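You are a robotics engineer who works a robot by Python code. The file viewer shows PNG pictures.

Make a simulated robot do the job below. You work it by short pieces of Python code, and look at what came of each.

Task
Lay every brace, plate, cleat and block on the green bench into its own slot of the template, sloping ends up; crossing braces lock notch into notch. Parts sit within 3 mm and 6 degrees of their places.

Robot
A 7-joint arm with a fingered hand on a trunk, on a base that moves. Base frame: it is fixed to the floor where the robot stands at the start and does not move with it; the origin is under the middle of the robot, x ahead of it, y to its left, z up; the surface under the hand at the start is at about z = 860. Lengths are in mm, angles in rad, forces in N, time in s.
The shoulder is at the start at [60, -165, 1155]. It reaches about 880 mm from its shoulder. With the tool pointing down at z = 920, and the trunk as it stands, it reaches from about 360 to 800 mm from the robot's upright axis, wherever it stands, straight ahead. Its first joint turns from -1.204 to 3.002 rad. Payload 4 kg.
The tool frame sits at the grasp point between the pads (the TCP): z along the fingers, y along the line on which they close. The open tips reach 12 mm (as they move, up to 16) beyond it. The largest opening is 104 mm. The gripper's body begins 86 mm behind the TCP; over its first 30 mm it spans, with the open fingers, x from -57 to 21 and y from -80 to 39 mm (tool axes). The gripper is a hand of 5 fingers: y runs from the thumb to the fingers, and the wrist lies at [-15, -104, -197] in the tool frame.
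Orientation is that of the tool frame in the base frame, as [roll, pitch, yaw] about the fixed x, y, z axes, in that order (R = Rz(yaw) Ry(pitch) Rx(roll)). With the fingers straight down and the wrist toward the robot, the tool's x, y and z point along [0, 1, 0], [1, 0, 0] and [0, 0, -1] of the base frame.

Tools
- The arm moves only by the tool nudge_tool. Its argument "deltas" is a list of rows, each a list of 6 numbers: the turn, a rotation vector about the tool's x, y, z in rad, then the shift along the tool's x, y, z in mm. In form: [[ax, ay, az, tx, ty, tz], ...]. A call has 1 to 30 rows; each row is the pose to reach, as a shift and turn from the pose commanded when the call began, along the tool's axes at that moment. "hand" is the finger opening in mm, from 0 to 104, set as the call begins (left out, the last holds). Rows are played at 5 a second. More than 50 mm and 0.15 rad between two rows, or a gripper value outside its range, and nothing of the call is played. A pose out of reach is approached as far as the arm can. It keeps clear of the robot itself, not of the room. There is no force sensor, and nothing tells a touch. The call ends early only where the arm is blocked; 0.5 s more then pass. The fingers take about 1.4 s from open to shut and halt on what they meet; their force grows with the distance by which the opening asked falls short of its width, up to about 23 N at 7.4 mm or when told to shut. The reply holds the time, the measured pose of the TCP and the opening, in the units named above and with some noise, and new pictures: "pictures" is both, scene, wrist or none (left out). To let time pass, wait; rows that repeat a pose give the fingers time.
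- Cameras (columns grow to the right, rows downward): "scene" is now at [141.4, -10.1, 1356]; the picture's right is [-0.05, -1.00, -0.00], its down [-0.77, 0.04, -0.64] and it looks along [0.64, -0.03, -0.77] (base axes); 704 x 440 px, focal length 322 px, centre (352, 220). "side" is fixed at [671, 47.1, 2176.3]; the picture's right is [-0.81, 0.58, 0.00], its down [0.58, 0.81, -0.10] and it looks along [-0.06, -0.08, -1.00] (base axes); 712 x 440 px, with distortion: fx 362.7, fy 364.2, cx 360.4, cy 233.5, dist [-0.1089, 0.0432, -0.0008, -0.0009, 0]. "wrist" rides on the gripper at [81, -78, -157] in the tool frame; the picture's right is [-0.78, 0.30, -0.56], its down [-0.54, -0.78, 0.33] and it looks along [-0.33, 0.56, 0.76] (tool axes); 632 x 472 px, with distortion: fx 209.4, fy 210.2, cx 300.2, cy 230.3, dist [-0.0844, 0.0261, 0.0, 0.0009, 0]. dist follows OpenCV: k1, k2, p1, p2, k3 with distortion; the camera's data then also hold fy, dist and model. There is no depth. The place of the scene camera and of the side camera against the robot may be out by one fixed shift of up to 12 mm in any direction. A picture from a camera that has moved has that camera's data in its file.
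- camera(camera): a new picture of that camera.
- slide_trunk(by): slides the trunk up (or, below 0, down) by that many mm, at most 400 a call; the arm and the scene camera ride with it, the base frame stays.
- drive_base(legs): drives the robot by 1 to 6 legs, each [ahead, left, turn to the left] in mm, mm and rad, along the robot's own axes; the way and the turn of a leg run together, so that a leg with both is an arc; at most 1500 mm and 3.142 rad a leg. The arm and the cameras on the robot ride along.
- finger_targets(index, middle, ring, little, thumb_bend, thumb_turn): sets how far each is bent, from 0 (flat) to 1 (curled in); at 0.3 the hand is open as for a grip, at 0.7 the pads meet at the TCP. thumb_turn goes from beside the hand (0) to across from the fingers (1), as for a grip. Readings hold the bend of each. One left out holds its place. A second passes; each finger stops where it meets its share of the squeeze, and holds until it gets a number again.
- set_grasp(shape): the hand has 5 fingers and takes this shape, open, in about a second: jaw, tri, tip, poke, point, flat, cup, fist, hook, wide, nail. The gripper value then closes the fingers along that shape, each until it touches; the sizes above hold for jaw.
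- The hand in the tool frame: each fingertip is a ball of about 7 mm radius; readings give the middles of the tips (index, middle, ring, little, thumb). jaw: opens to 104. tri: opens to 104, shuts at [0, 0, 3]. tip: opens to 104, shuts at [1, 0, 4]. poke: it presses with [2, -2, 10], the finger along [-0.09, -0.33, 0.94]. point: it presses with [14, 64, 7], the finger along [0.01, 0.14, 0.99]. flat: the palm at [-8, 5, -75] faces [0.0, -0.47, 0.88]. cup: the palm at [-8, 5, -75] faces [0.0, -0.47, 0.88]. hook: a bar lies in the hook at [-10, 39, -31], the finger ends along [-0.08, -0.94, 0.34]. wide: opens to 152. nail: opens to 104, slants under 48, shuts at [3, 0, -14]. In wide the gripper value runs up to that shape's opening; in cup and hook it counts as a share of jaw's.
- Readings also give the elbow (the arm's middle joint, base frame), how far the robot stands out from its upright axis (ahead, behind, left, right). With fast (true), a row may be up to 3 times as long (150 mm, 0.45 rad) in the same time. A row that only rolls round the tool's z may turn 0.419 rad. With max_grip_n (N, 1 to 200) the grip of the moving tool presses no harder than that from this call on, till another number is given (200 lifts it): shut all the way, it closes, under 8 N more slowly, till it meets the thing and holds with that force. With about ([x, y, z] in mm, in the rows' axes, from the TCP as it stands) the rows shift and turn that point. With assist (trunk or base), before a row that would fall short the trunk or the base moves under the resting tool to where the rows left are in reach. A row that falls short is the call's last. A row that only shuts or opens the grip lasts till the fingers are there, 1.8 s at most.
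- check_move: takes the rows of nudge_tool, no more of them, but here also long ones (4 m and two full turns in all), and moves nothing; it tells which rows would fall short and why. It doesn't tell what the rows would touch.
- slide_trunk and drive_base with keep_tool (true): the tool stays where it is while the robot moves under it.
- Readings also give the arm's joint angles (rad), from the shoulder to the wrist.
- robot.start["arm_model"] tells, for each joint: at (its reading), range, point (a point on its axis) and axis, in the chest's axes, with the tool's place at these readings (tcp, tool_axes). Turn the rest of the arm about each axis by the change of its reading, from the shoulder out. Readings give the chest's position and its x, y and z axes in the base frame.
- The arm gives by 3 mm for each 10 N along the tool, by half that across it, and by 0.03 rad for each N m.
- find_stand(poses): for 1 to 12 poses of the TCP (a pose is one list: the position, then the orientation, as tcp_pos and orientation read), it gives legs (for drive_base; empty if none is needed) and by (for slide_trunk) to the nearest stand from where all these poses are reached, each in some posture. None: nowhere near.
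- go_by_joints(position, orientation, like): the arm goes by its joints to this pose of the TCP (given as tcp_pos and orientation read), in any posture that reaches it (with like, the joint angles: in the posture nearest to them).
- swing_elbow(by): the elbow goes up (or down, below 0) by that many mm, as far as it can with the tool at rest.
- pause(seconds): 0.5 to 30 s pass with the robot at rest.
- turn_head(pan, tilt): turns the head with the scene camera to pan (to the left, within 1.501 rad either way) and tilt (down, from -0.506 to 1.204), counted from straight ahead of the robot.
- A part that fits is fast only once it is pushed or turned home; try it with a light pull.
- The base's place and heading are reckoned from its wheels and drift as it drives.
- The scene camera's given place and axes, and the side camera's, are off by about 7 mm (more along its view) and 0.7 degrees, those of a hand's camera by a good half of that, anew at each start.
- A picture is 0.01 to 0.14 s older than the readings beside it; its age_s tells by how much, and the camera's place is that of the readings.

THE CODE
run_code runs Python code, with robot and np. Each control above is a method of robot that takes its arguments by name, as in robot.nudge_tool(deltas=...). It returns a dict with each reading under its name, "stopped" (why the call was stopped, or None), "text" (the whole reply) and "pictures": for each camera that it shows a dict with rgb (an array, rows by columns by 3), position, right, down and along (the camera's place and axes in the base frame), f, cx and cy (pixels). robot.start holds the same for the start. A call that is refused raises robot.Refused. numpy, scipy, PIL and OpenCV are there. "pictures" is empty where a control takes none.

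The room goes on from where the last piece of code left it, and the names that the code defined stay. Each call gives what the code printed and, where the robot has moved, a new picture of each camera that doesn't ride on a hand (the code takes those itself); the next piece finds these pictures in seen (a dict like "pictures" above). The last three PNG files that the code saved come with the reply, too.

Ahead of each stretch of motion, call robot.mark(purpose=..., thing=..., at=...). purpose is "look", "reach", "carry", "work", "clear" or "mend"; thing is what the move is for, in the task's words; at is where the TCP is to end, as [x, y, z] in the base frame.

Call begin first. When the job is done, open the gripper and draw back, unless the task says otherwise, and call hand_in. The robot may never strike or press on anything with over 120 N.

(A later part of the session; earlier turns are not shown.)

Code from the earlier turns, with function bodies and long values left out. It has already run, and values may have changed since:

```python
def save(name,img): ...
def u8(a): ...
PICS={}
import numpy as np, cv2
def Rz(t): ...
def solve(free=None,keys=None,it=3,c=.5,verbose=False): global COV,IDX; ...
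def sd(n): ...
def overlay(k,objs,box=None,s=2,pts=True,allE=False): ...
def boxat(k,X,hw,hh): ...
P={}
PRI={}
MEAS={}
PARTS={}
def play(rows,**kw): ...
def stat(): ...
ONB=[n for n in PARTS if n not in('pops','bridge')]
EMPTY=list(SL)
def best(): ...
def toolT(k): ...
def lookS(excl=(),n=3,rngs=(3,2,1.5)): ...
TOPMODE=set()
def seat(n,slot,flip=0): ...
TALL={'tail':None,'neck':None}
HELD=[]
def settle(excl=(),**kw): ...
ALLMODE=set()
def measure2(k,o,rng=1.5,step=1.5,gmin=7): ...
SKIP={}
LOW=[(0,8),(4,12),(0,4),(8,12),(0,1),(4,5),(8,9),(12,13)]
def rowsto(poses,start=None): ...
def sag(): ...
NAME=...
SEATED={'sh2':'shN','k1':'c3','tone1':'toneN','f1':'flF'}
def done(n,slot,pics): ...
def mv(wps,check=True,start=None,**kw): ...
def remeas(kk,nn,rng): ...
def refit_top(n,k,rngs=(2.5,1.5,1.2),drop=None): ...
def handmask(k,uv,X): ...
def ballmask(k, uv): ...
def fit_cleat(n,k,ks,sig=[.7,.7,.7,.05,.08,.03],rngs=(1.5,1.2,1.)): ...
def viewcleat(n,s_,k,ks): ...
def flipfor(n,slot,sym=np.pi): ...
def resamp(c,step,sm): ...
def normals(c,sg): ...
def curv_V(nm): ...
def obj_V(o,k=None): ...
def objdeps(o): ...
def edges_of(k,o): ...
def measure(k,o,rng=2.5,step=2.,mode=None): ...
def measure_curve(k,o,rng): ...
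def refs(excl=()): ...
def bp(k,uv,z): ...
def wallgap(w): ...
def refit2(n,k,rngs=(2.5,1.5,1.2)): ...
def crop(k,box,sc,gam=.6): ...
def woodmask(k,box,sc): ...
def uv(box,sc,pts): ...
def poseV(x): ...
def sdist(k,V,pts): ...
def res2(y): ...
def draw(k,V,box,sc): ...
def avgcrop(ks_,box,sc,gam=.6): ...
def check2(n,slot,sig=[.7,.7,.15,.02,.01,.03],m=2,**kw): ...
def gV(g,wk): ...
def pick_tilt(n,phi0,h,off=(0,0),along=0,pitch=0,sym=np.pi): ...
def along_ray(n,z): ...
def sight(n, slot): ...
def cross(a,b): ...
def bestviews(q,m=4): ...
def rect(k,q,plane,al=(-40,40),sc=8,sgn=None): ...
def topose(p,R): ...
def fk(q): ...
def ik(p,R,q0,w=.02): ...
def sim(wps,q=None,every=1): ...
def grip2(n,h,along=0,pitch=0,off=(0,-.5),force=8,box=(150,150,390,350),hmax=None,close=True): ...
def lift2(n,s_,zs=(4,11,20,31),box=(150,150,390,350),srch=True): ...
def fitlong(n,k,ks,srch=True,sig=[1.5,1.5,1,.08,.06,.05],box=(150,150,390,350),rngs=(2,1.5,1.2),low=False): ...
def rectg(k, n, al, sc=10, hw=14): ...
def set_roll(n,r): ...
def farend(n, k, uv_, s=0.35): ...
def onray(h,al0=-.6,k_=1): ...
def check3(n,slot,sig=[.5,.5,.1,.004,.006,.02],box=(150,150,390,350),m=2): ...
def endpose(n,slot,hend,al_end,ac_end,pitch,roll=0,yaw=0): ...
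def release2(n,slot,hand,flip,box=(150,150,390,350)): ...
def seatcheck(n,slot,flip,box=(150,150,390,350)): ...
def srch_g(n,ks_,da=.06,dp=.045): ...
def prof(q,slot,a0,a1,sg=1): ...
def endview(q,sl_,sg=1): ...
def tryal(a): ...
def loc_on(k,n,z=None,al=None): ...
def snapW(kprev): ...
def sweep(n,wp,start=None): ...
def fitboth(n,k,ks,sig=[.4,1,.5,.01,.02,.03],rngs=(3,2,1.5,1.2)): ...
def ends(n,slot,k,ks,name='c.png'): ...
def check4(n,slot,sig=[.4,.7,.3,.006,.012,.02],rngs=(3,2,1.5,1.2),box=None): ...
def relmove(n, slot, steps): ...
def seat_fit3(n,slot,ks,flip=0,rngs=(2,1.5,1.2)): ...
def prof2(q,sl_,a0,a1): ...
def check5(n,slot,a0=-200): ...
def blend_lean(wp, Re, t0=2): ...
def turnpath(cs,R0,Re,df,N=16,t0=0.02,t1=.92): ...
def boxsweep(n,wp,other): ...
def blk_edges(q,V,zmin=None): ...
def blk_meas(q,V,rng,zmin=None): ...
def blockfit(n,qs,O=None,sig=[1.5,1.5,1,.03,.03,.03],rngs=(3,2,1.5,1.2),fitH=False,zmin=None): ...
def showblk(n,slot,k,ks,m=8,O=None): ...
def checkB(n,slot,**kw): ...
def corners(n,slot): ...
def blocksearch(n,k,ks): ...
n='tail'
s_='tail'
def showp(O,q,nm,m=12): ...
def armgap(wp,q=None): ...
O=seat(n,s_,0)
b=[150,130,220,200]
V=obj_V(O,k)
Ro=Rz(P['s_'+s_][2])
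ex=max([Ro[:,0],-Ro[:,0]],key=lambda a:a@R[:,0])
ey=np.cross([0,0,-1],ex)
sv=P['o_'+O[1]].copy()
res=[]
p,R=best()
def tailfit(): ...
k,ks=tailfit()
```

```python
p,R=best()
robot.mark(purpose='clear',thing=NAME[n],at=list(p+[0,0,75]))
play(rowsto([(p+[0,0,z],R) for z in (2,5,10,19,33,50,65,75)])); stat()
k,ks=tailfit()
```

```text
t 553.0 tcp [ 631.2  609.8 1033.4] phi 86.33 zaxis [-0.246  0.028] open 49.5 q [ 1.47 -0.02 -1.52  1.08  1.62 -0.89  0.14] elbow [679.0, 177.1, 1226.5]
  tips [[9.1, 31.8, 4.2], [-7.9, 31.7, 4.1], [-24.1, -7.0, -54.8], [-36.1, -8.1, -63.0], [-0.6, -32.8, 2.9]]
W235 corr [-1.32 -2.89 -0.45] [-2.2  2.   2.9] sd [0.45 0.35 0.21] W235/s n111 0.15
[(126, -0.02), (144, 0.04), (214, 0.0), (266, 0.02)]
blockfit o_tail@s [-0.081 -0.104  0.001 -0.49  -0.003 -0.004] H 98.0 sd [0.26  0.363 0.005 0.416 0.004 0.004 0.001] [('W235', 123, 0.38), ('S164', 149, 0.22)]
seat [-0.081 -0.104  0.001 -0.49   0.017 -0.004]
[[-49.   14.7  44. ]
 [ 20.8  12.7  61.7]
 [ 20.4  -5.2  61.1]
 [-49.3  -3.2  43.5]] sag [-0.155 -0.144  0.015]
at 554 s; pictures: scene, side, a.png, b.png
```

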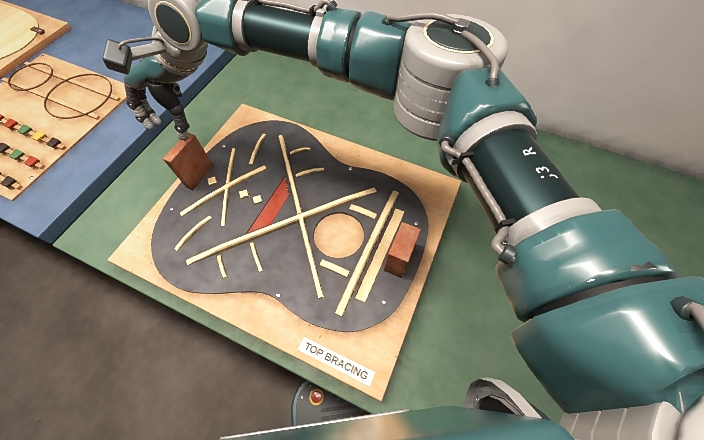

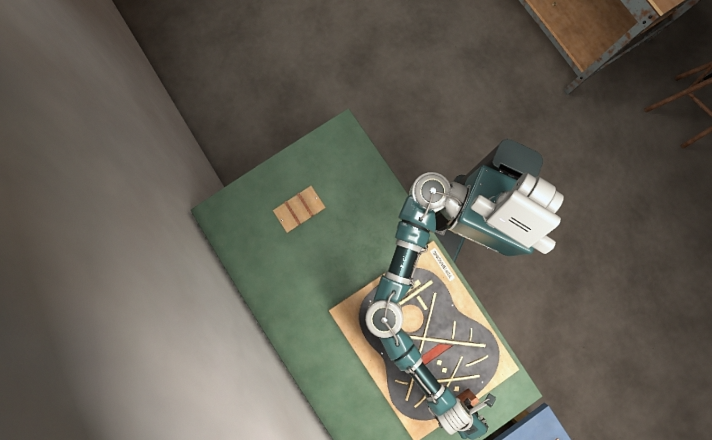

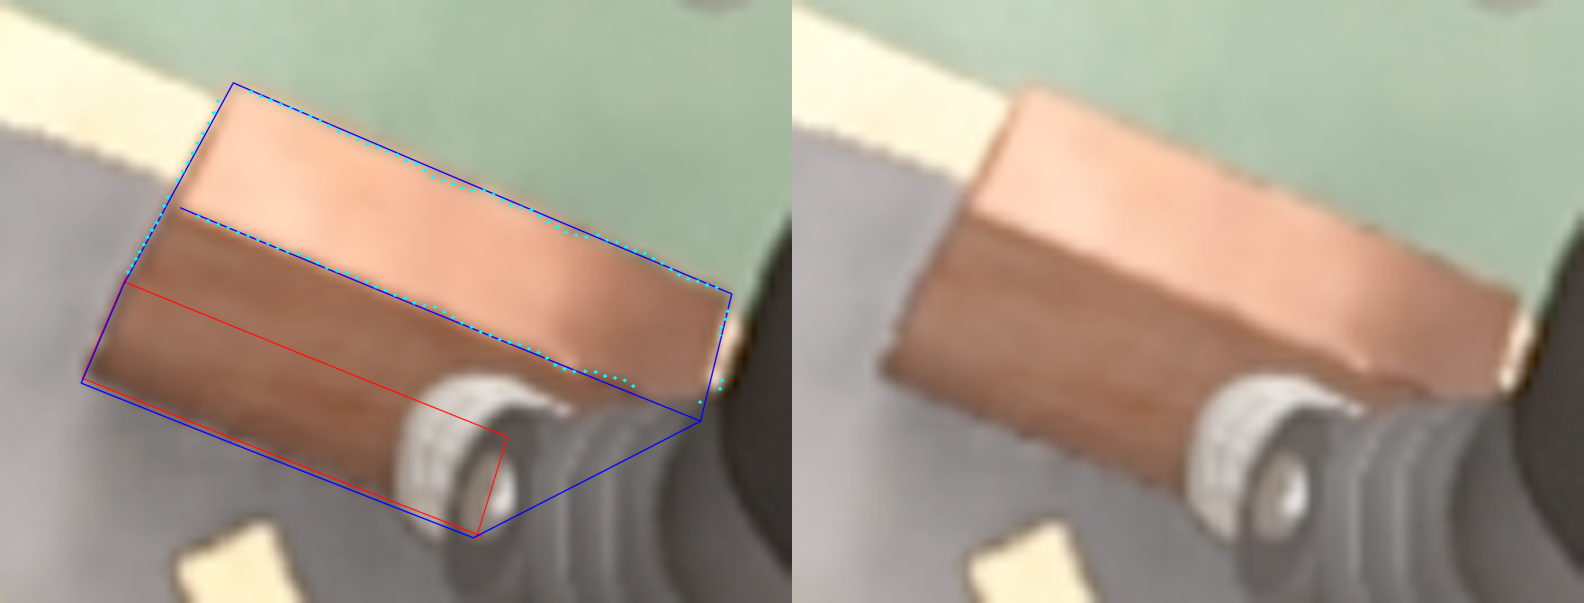

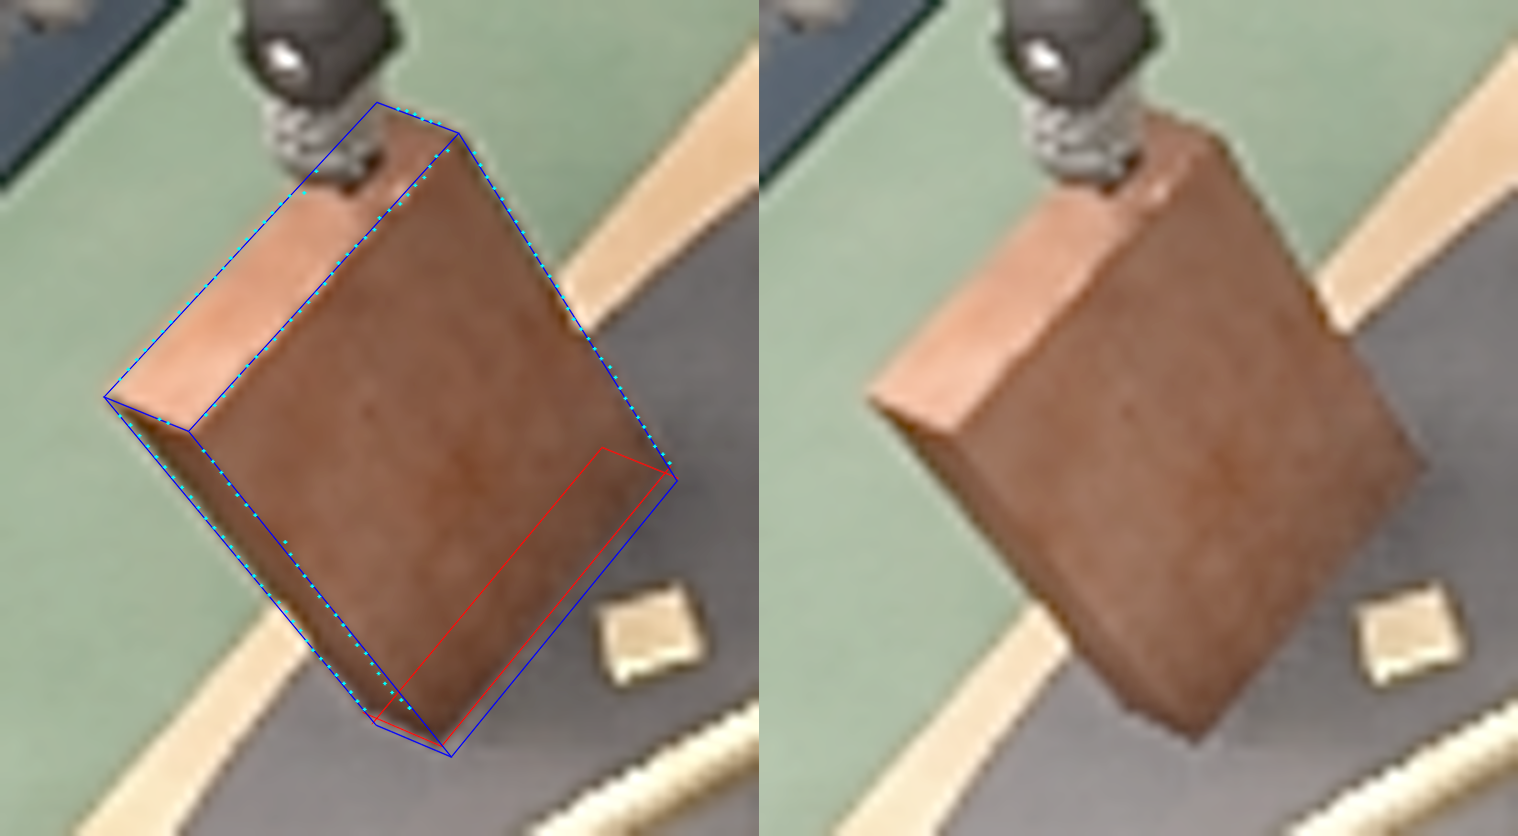

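```python
done(n,s_,[k,ks]); HELD.remove(n); TALL[n]=s_
p,R=best(); pe=np.array([750,40,1075]); wp=[(np.array([660,530,1062]),R),(np.array([735,300,1078]),R),(pe,R)]
print(armgap(wp))
robot.mark(purpose='clear',thing='template',at=list(pe))
mv(wp); stat(); k=settle(); ks=lookS(n=6)
save('a.png',crop(ks,(140,110,440,345),5,.9)); save('b.png',cv2.resize(PICS[k]['rgb'],None,fx=2,fy=2,interpolation=cv2.INTER_CUBIC)); print(SEATED,EMPTY,ONB)
```

```text
[[ 660.  530. 1062.  722.  100. 1238.  283.  275.  370.  386.    0.]
 [ 735.  300. 1078.  721. -121. 1238.  351.  288.  245.  292.    1.]
 [ 750.   40. 1075.  582. -298. 1260.  378.  344.  269.  338.    1.]]
20 rows
t 558.7 tcp [ 748.4   40.7 1073.6] phi 86.27 zaxis [-0.246  0.028] open 49.5 q [ 1.32  1.59 -1.31  1.95  2.16 -1.18 -0.66] elbow [586.9, -300.1, 1259.1]
  tips [[9.1, 31.8, 4.2], [-7.9, 31.7, 4.1], [-24.1, -7.0, -54.8], [-36.1, -8.1, -63.0], [-0.6, -32.8, 2.9]]
W236 corr [-2.02 -2.99  1.11] [0.3 2.  1.5] sd [0.41 0.36 0.46] W236/s n150 0.13
Traceback (most recent call last):
  File "code307", line 6, in <module>
    save('a.png',crop(ks,(140,110,440,345),5,.9)); save('b.png',cv2.resize(PICS[k]['rgb'],None,fx=2,fy=2,interpolation=cv2.INTER_CUBIC)); print(SEATED,EMPTY,ONB)
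                                                   ~~~~^^^^^^^^^^^^^^^^^^^^^^^^^^^^^^^^^^^^^^^^^^^^^^^^^^^^^^^^^^^^^^^^^^^^^^^^^^^^^^^^^
  File "code1", line 8, in save
    def save(name,img): Image.fromarray(img).save(name)
                        ~~~~~~~~~~~~~~~^^^^^
TypeError: Cannot handle this data type: (1, 1, 3), <f4
at 559 s; pictures: scene, side, a.png
```

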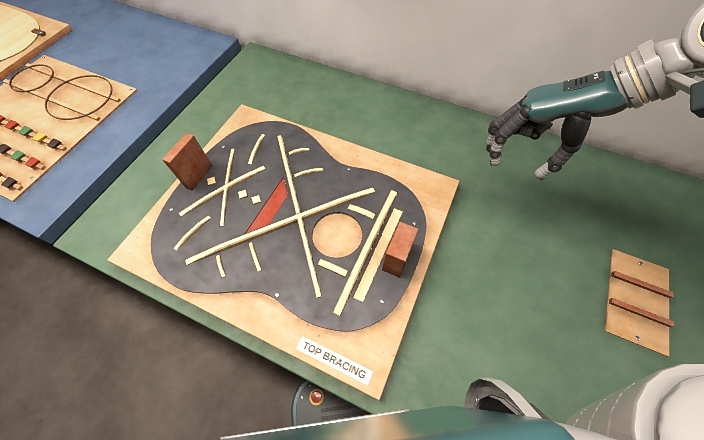

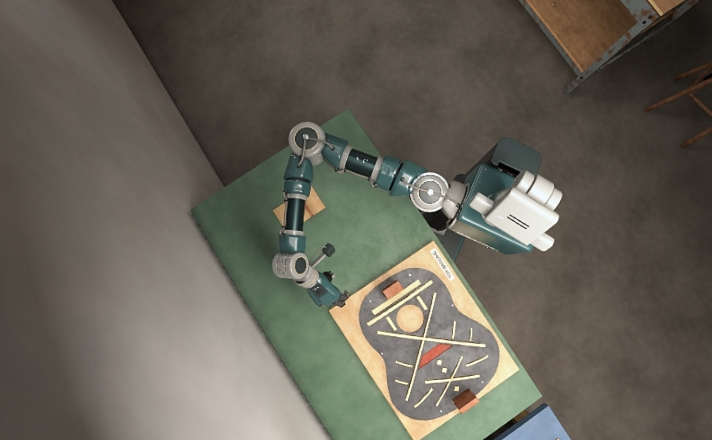

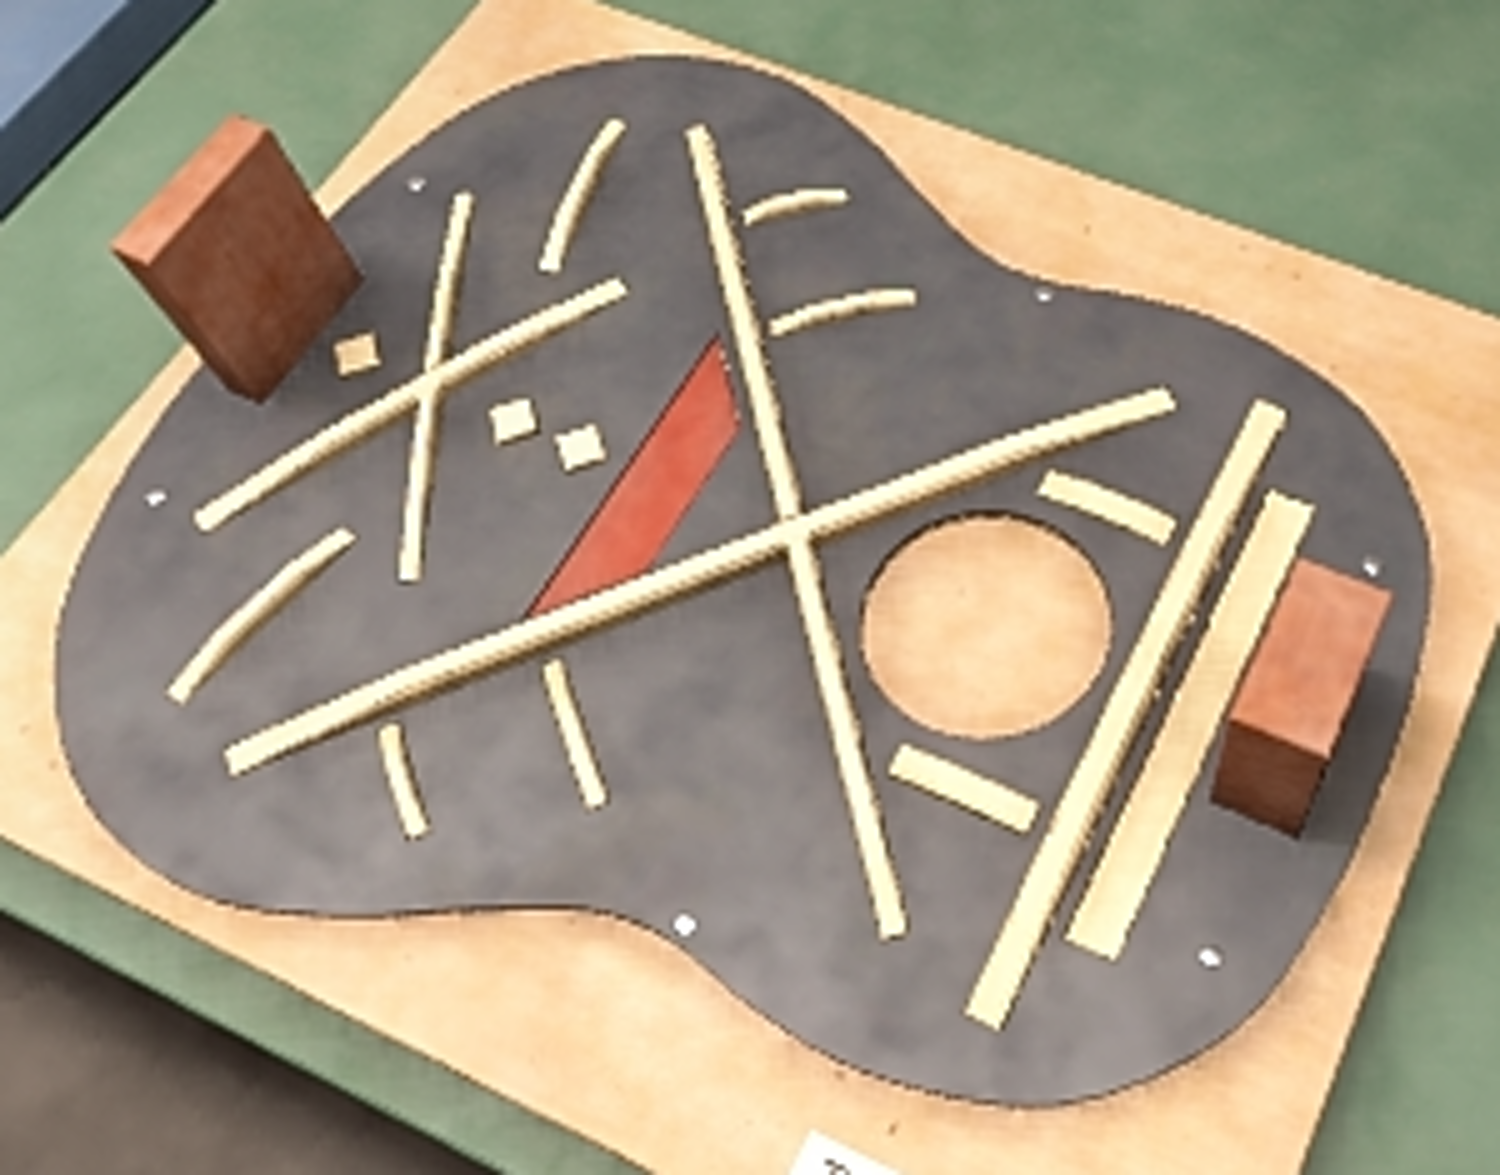

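```python
print(SEATED,EMPTY,ONB)
Os=[]
for a,sl in SEATED.items():
    fl=0
    if PARTS[a][0]=='trap':
        fl=float(np.round((PRI['o_'+a+'@s'][0][2]-P['s_'+sl][2])/np.pi)*np.pi)
    Os.append(seat(a,sl,fl))
for O_ in Os: ALLMODE.discard((ks,O_)); TOPMODE.discard((ks,O_)); MEAS.pop((ks,O_),None)
save('a.png',u8(overlay(ks,Os,[150,115,300,300],8))); save('b.png',u8(overlay(ks,Os,[270,130,430,325],8)))
save('c.png',u8(np.clip(cv2.resize(PICS[k]['rgb'][:330,60:460].astype(np.float32),None,fx=3.5,fy=3.5,interpolation=cv2.INTER_CUBIC),0,255)))
for a in ('neck','tail'):
    O_=seat(a,a,0); blockfit(a,[ks,k],O=O_,sig=[.4,.4,.01,2,.05,.05],rngs=(2,1.5,1.2),zmin=P['tz'][0]+4.3)
```

```text
{'sh2': 'shN', 'k1': 'c3', 'tone1': 'toneN', 'f1': 'flF', 'f2': 'flN', 'pops': 'pops', 'bridge': 'bridge', 'sh1': 'shF', 'k3': 'c2', 'k2': 'c1', 'f3': 'fsF', 'f4': 'fsN', 'tone2': 'toneF', 'xa': 'x1', 'xb': 'x2', 'XA': 'X1', 'XB': 'X2', 'T': 'T', 'neck': 'neck', 'tail': 'tail'} [] []
blockfit o_neck@s [-0.058  0.066  0.002  1.033  0.019  0.003] H 85.0 sd [0.28  0.295 0.006 0.324 0.005 0.004 0.001] [('S165', 89, 0.37), ('W236', 140, 0.2)]
blockfit o_tail@s [-0.137  0.104 -0.001  1.581 -0.005  0.004] H 98.0 sd [0.262 0.357 0.007 0.485 0.007 0.005 0.001] [('S165', 154, 0.13), ('W236', 97, 0.24)]
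at 559 s; pictures: a.png, b.png, c.png
```

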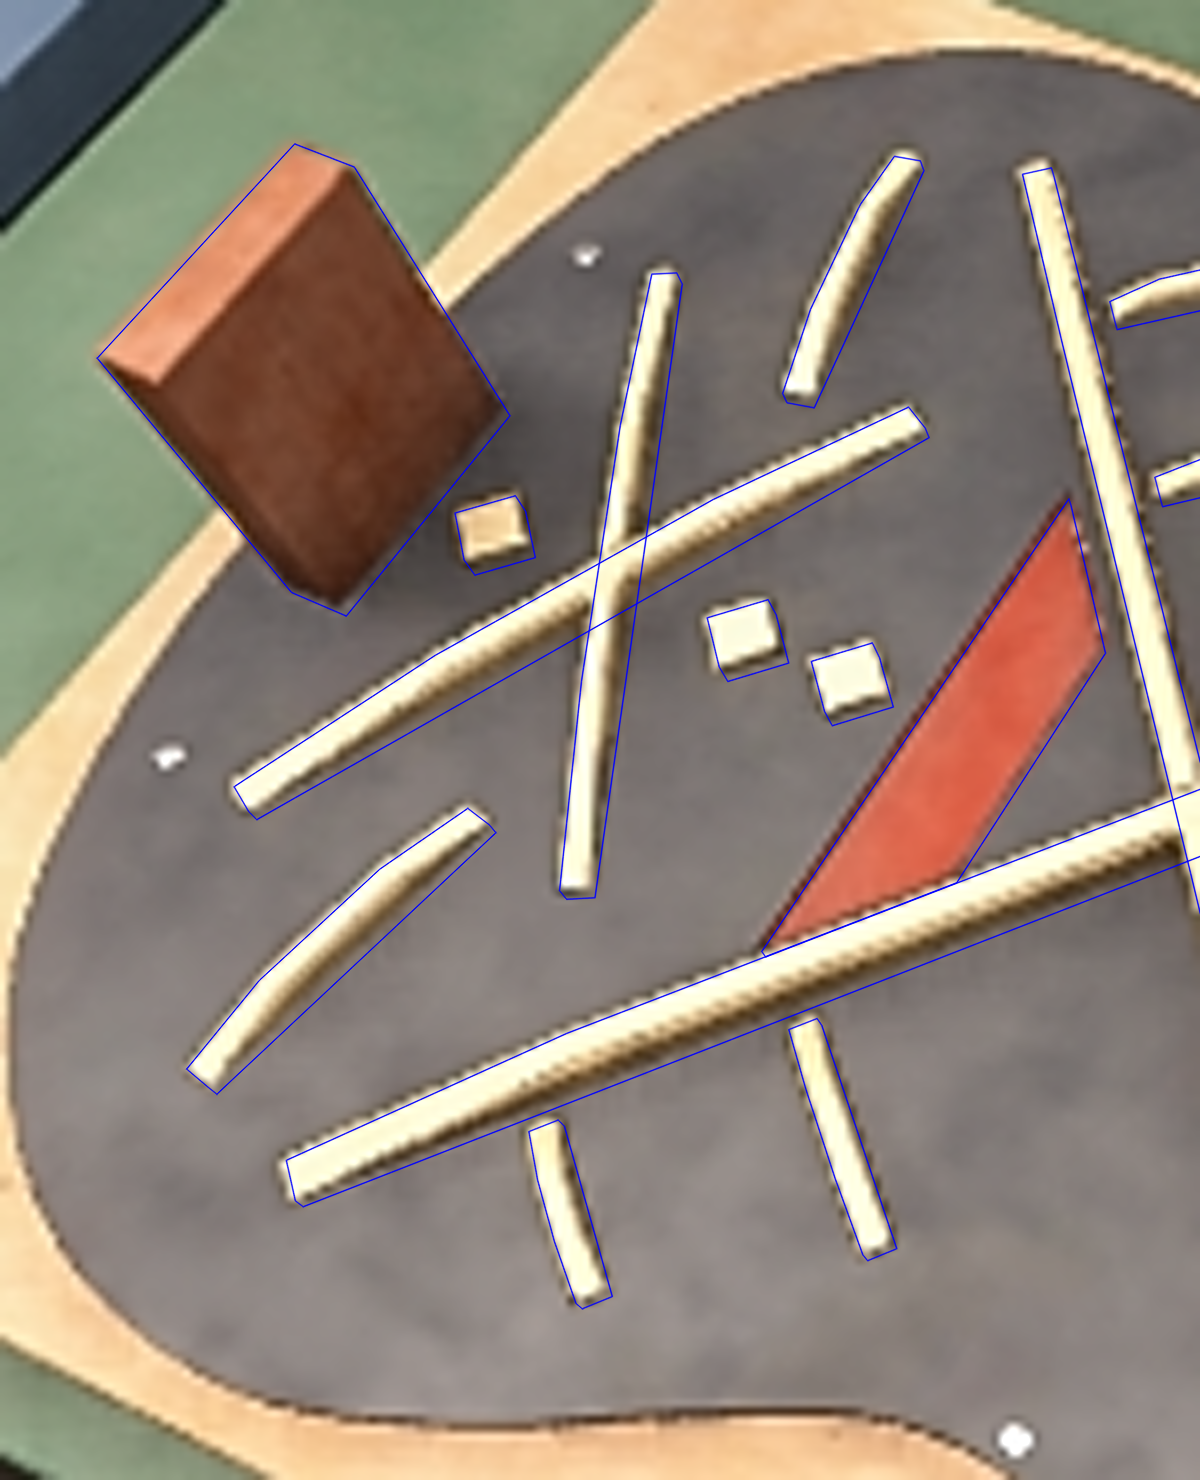

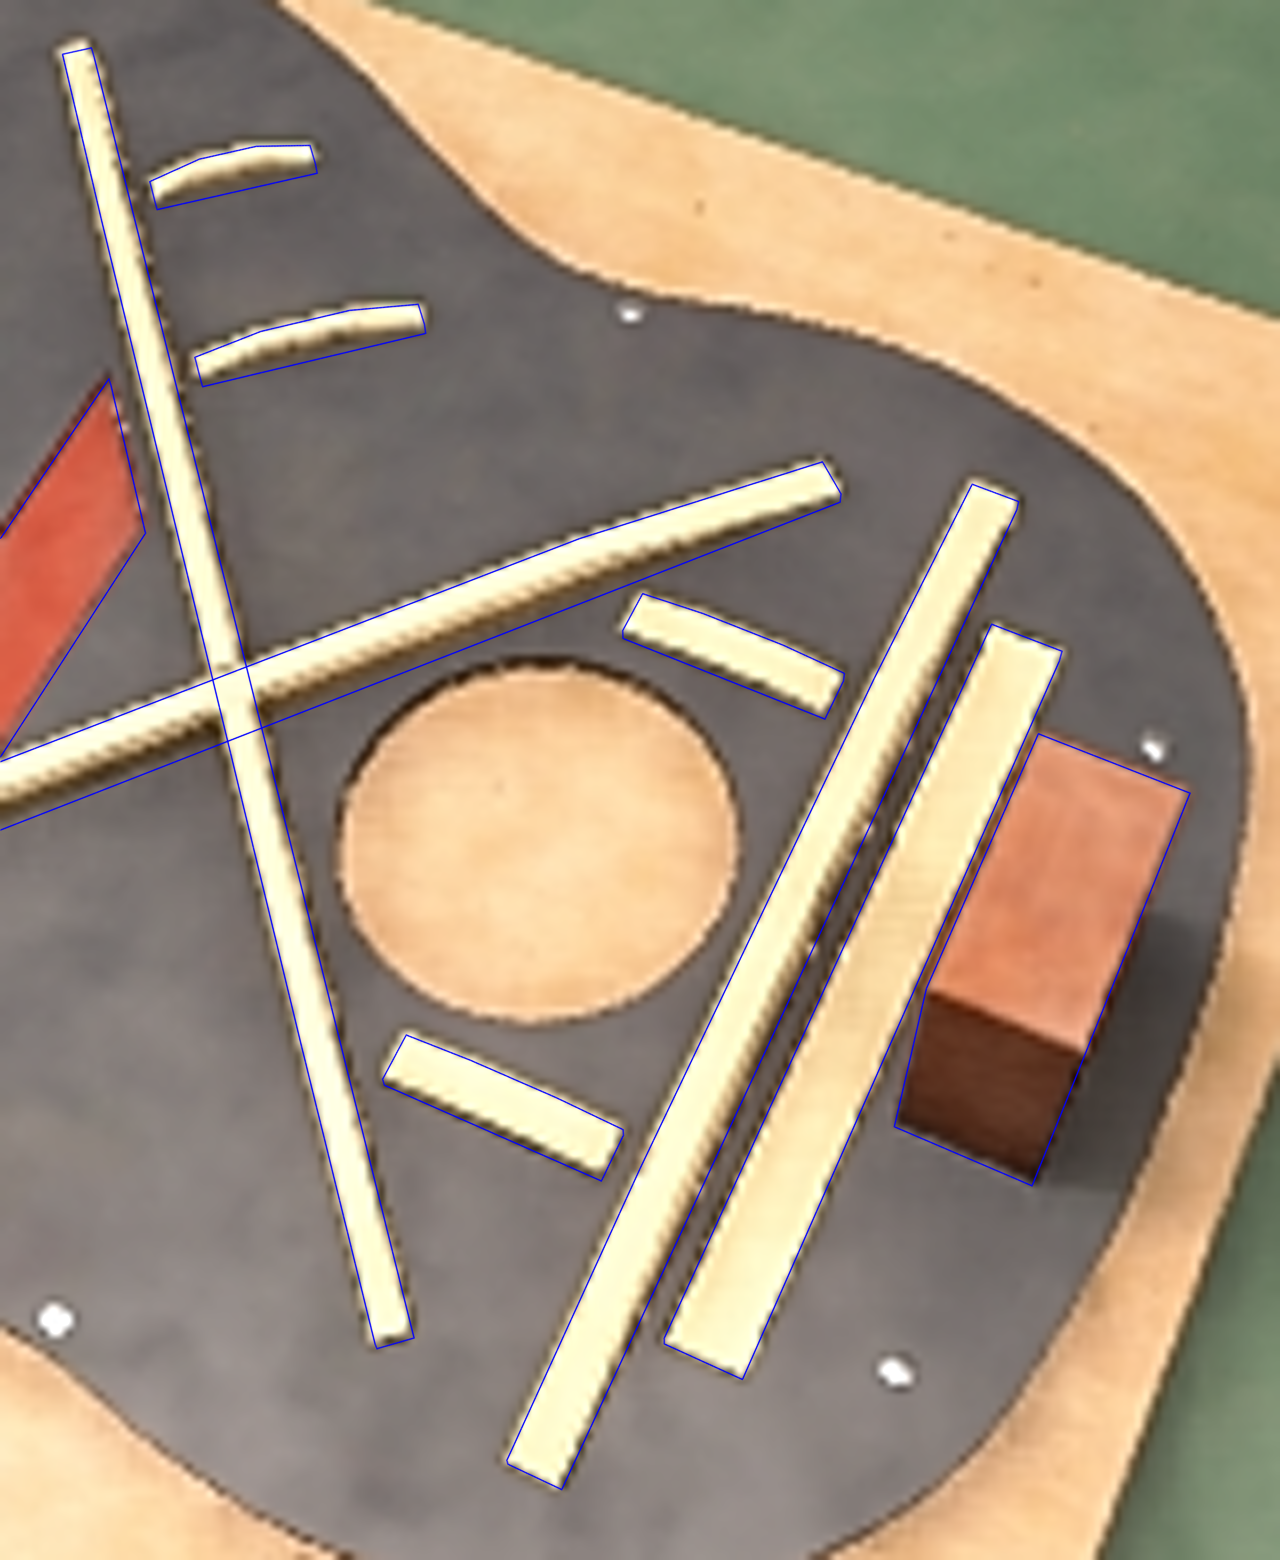

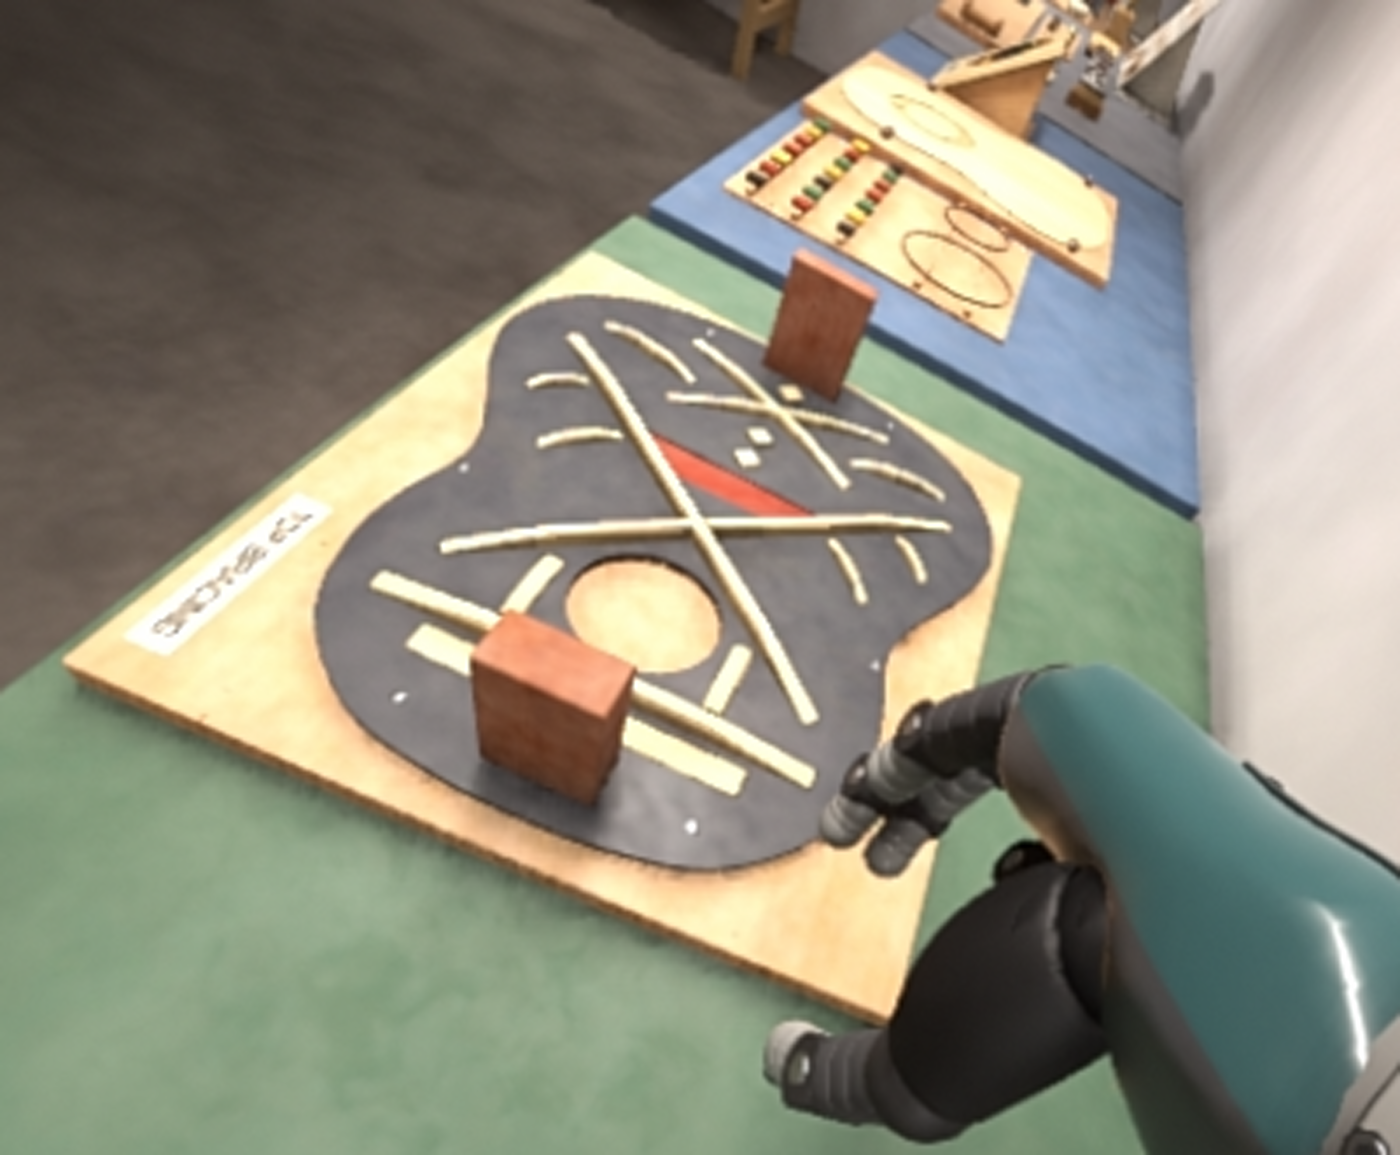

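```python
for a,sl in SEATED.items():
    if PARTS[a][0]=='brace':
        try: seat_fit3(a,sl,[ks,k])
        except Exception as e_: print(a,repr(e_))
r=robot.camera(camera='side'); im=r['pictures']['side']['rgb']; save('a.png',cv2.resize(im[90:440,170:560],None,fx=3,fy=3,interpolation=cv2.INTER_CUBIC)); stat()
```

```text
SEAT3 sh2 dz 1.98 (ends 2.76 1.20) S165/p n65 0.12; W236/p n24 0.26
SEAT3 tone1 dz 1.04 (ends 1.58 0.50) S165/p n86 0.28; W236/p n43 0.43
SEAT3 f1 dz 1.04 (ends 1.13 0.96) S165/p n50 0.30; W236/p n22 0.40
SEAT3 f2 dz 1.59 (ends 1.91 1.28) S165/p n36 0.43; W236/p n30 0.27
SEAT3 sh1 dz 0.45 (ends 0.14 0.75) S165/p n57 0.09; W236/p n20 0.47
SEAT3 f3 dz 1.14 (ends 1.03 1.25) S165/p n30 0.32; W236/p n13 0.35
SEAT3 f4 dz 1.44 (ends 1.55 1.33) S165/p n30 0.43; W236/p n11 0.37
SEAT3 tone2 dz 1.39 (ends 1.62 1.16) S165/p n57 0.48; W236/p n36 0.36
SEAT3 xa dz 1.19 (ends 1.33 1.05) S165/p n158 0.44; W236/p n84 0.34
SEAT3 xb dz 1.06 (ends 1.00 1.13) S165/p n193 0.18; W236/p n96 0.30
SEAT3 XA dz 1.78 (ends 1.76 1.80) S165/p n332 0.30; W236/p n284 0.46
SEAT3 XB dz 1.26 (ends 1.38 1.15) S165/p n431 0.15; W236/p n275 0.42
SEAT3 T dz 2.38 (ends 2.34 2.41) S165/p n264 0.24; W236/p n194 0.31
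t 559.2 tcp [ 748.3   40.7 1073.5] phi 86.33 zaxis [-0.246  0.028] open 49.5 q [ 1.32  1.59 -1.31  1.95  2.16 -1.18 -0.66] elbow [586.9, -300.1, 1259.1]
  tips [[9.1, 31.8, 4.2], [-7.9, 31.7, 4.1], [-24.1, -7.0, -54.8], [-36.1, -8.1, -63.0], [-0.6, -32.8, 2.9]]
at 559 s; pictures: a.png
```

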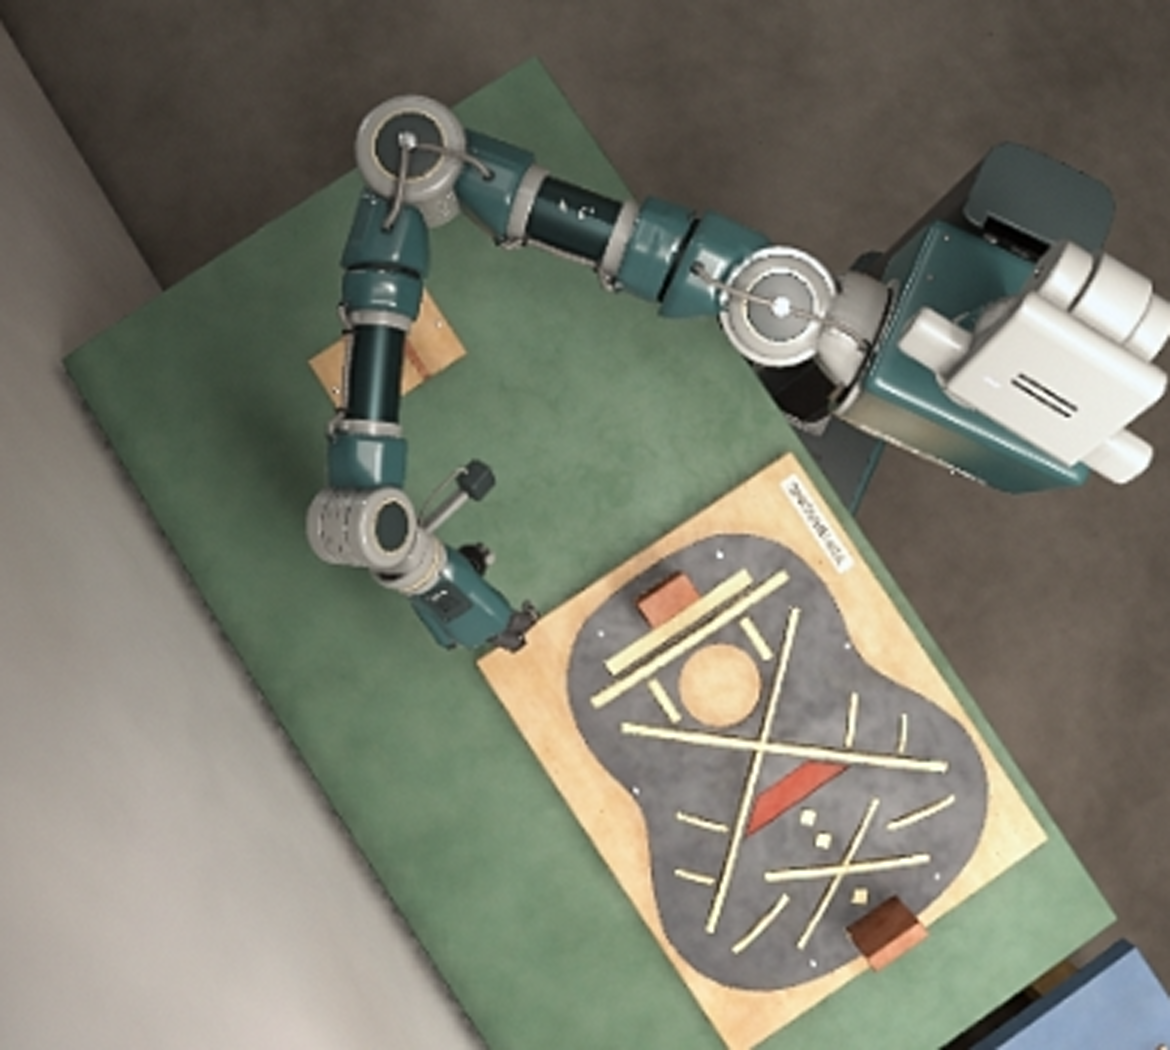

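```python
a='T'; O1=('p','T'); sv=P['o_T'].copy(); PRI['o_T'][0][:]=sv; PRI['o_T'][1][:]=[2,2,.02,3,.002,.002]; SKIP['p']=LOW
for rng in (2,1.5,1.2):
    for q in ('W204','W205'): TOPMODE.discard((q,O1)); measure2(q,O1,rng,1.2)
    solve(free=['o_T'],keys=[(q,O1) for q in ('W204','W205')],c=.35)
SKIP.pop('p'); print('bench dz',(P['o_T']-sv).round(2),sd('o_T').round(2))
O2=seat('T','T',0)
def endcrop(q,O_):
    V=obj_V(O_,q); Rt,pt=toolT(q); xs=(V-pt)@Rt[:,0]; ne=V[np.argsort(-xs)[:4]].mean(0)-Rt[:,0]*12; return crop(q,boxat(q,ne,24,24),12,.7)
save('a.png',np.hstack([endcrop('W207',('g','T')),endcrop('W212',O2)]))
save('b.png',np.vstack([endview('W208','T'),endview('W212','T'),endview('W212','T',-1)]))
```

```text
bench dz [-4.11 -2.91  0.   -8.33  0.   -0.  ] [0.19 0.14 0.   0.39 0.   0.  ]
at 559 s; pictures: a.png, b.png
```

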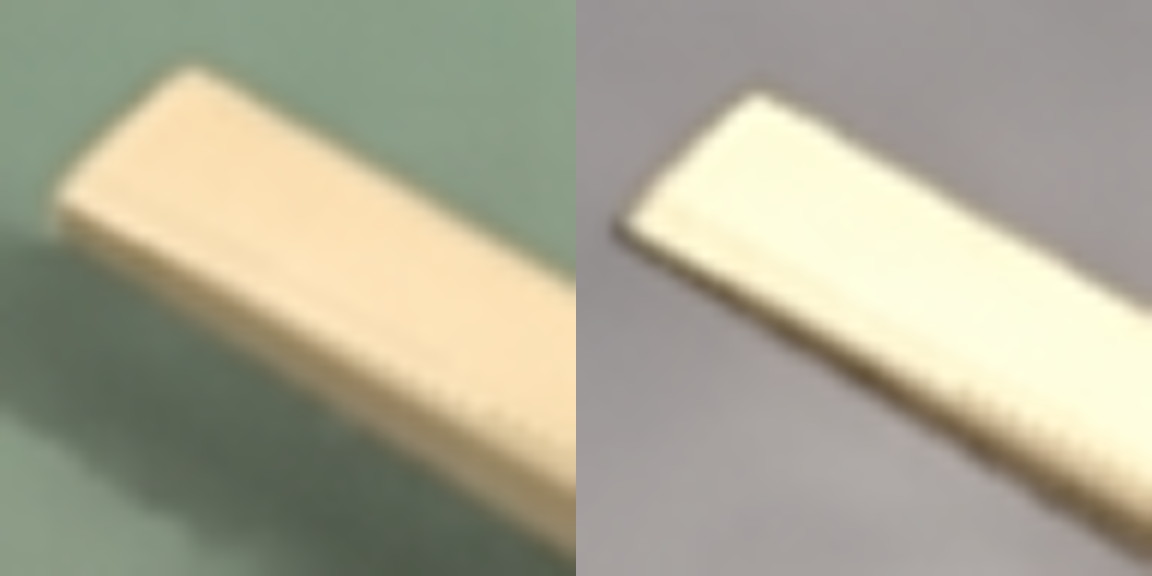

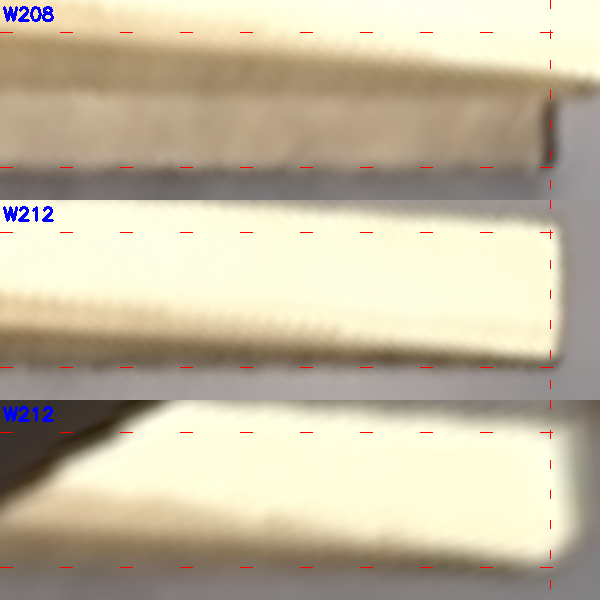

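Request:
hand_in()

```text
Handed in.
```

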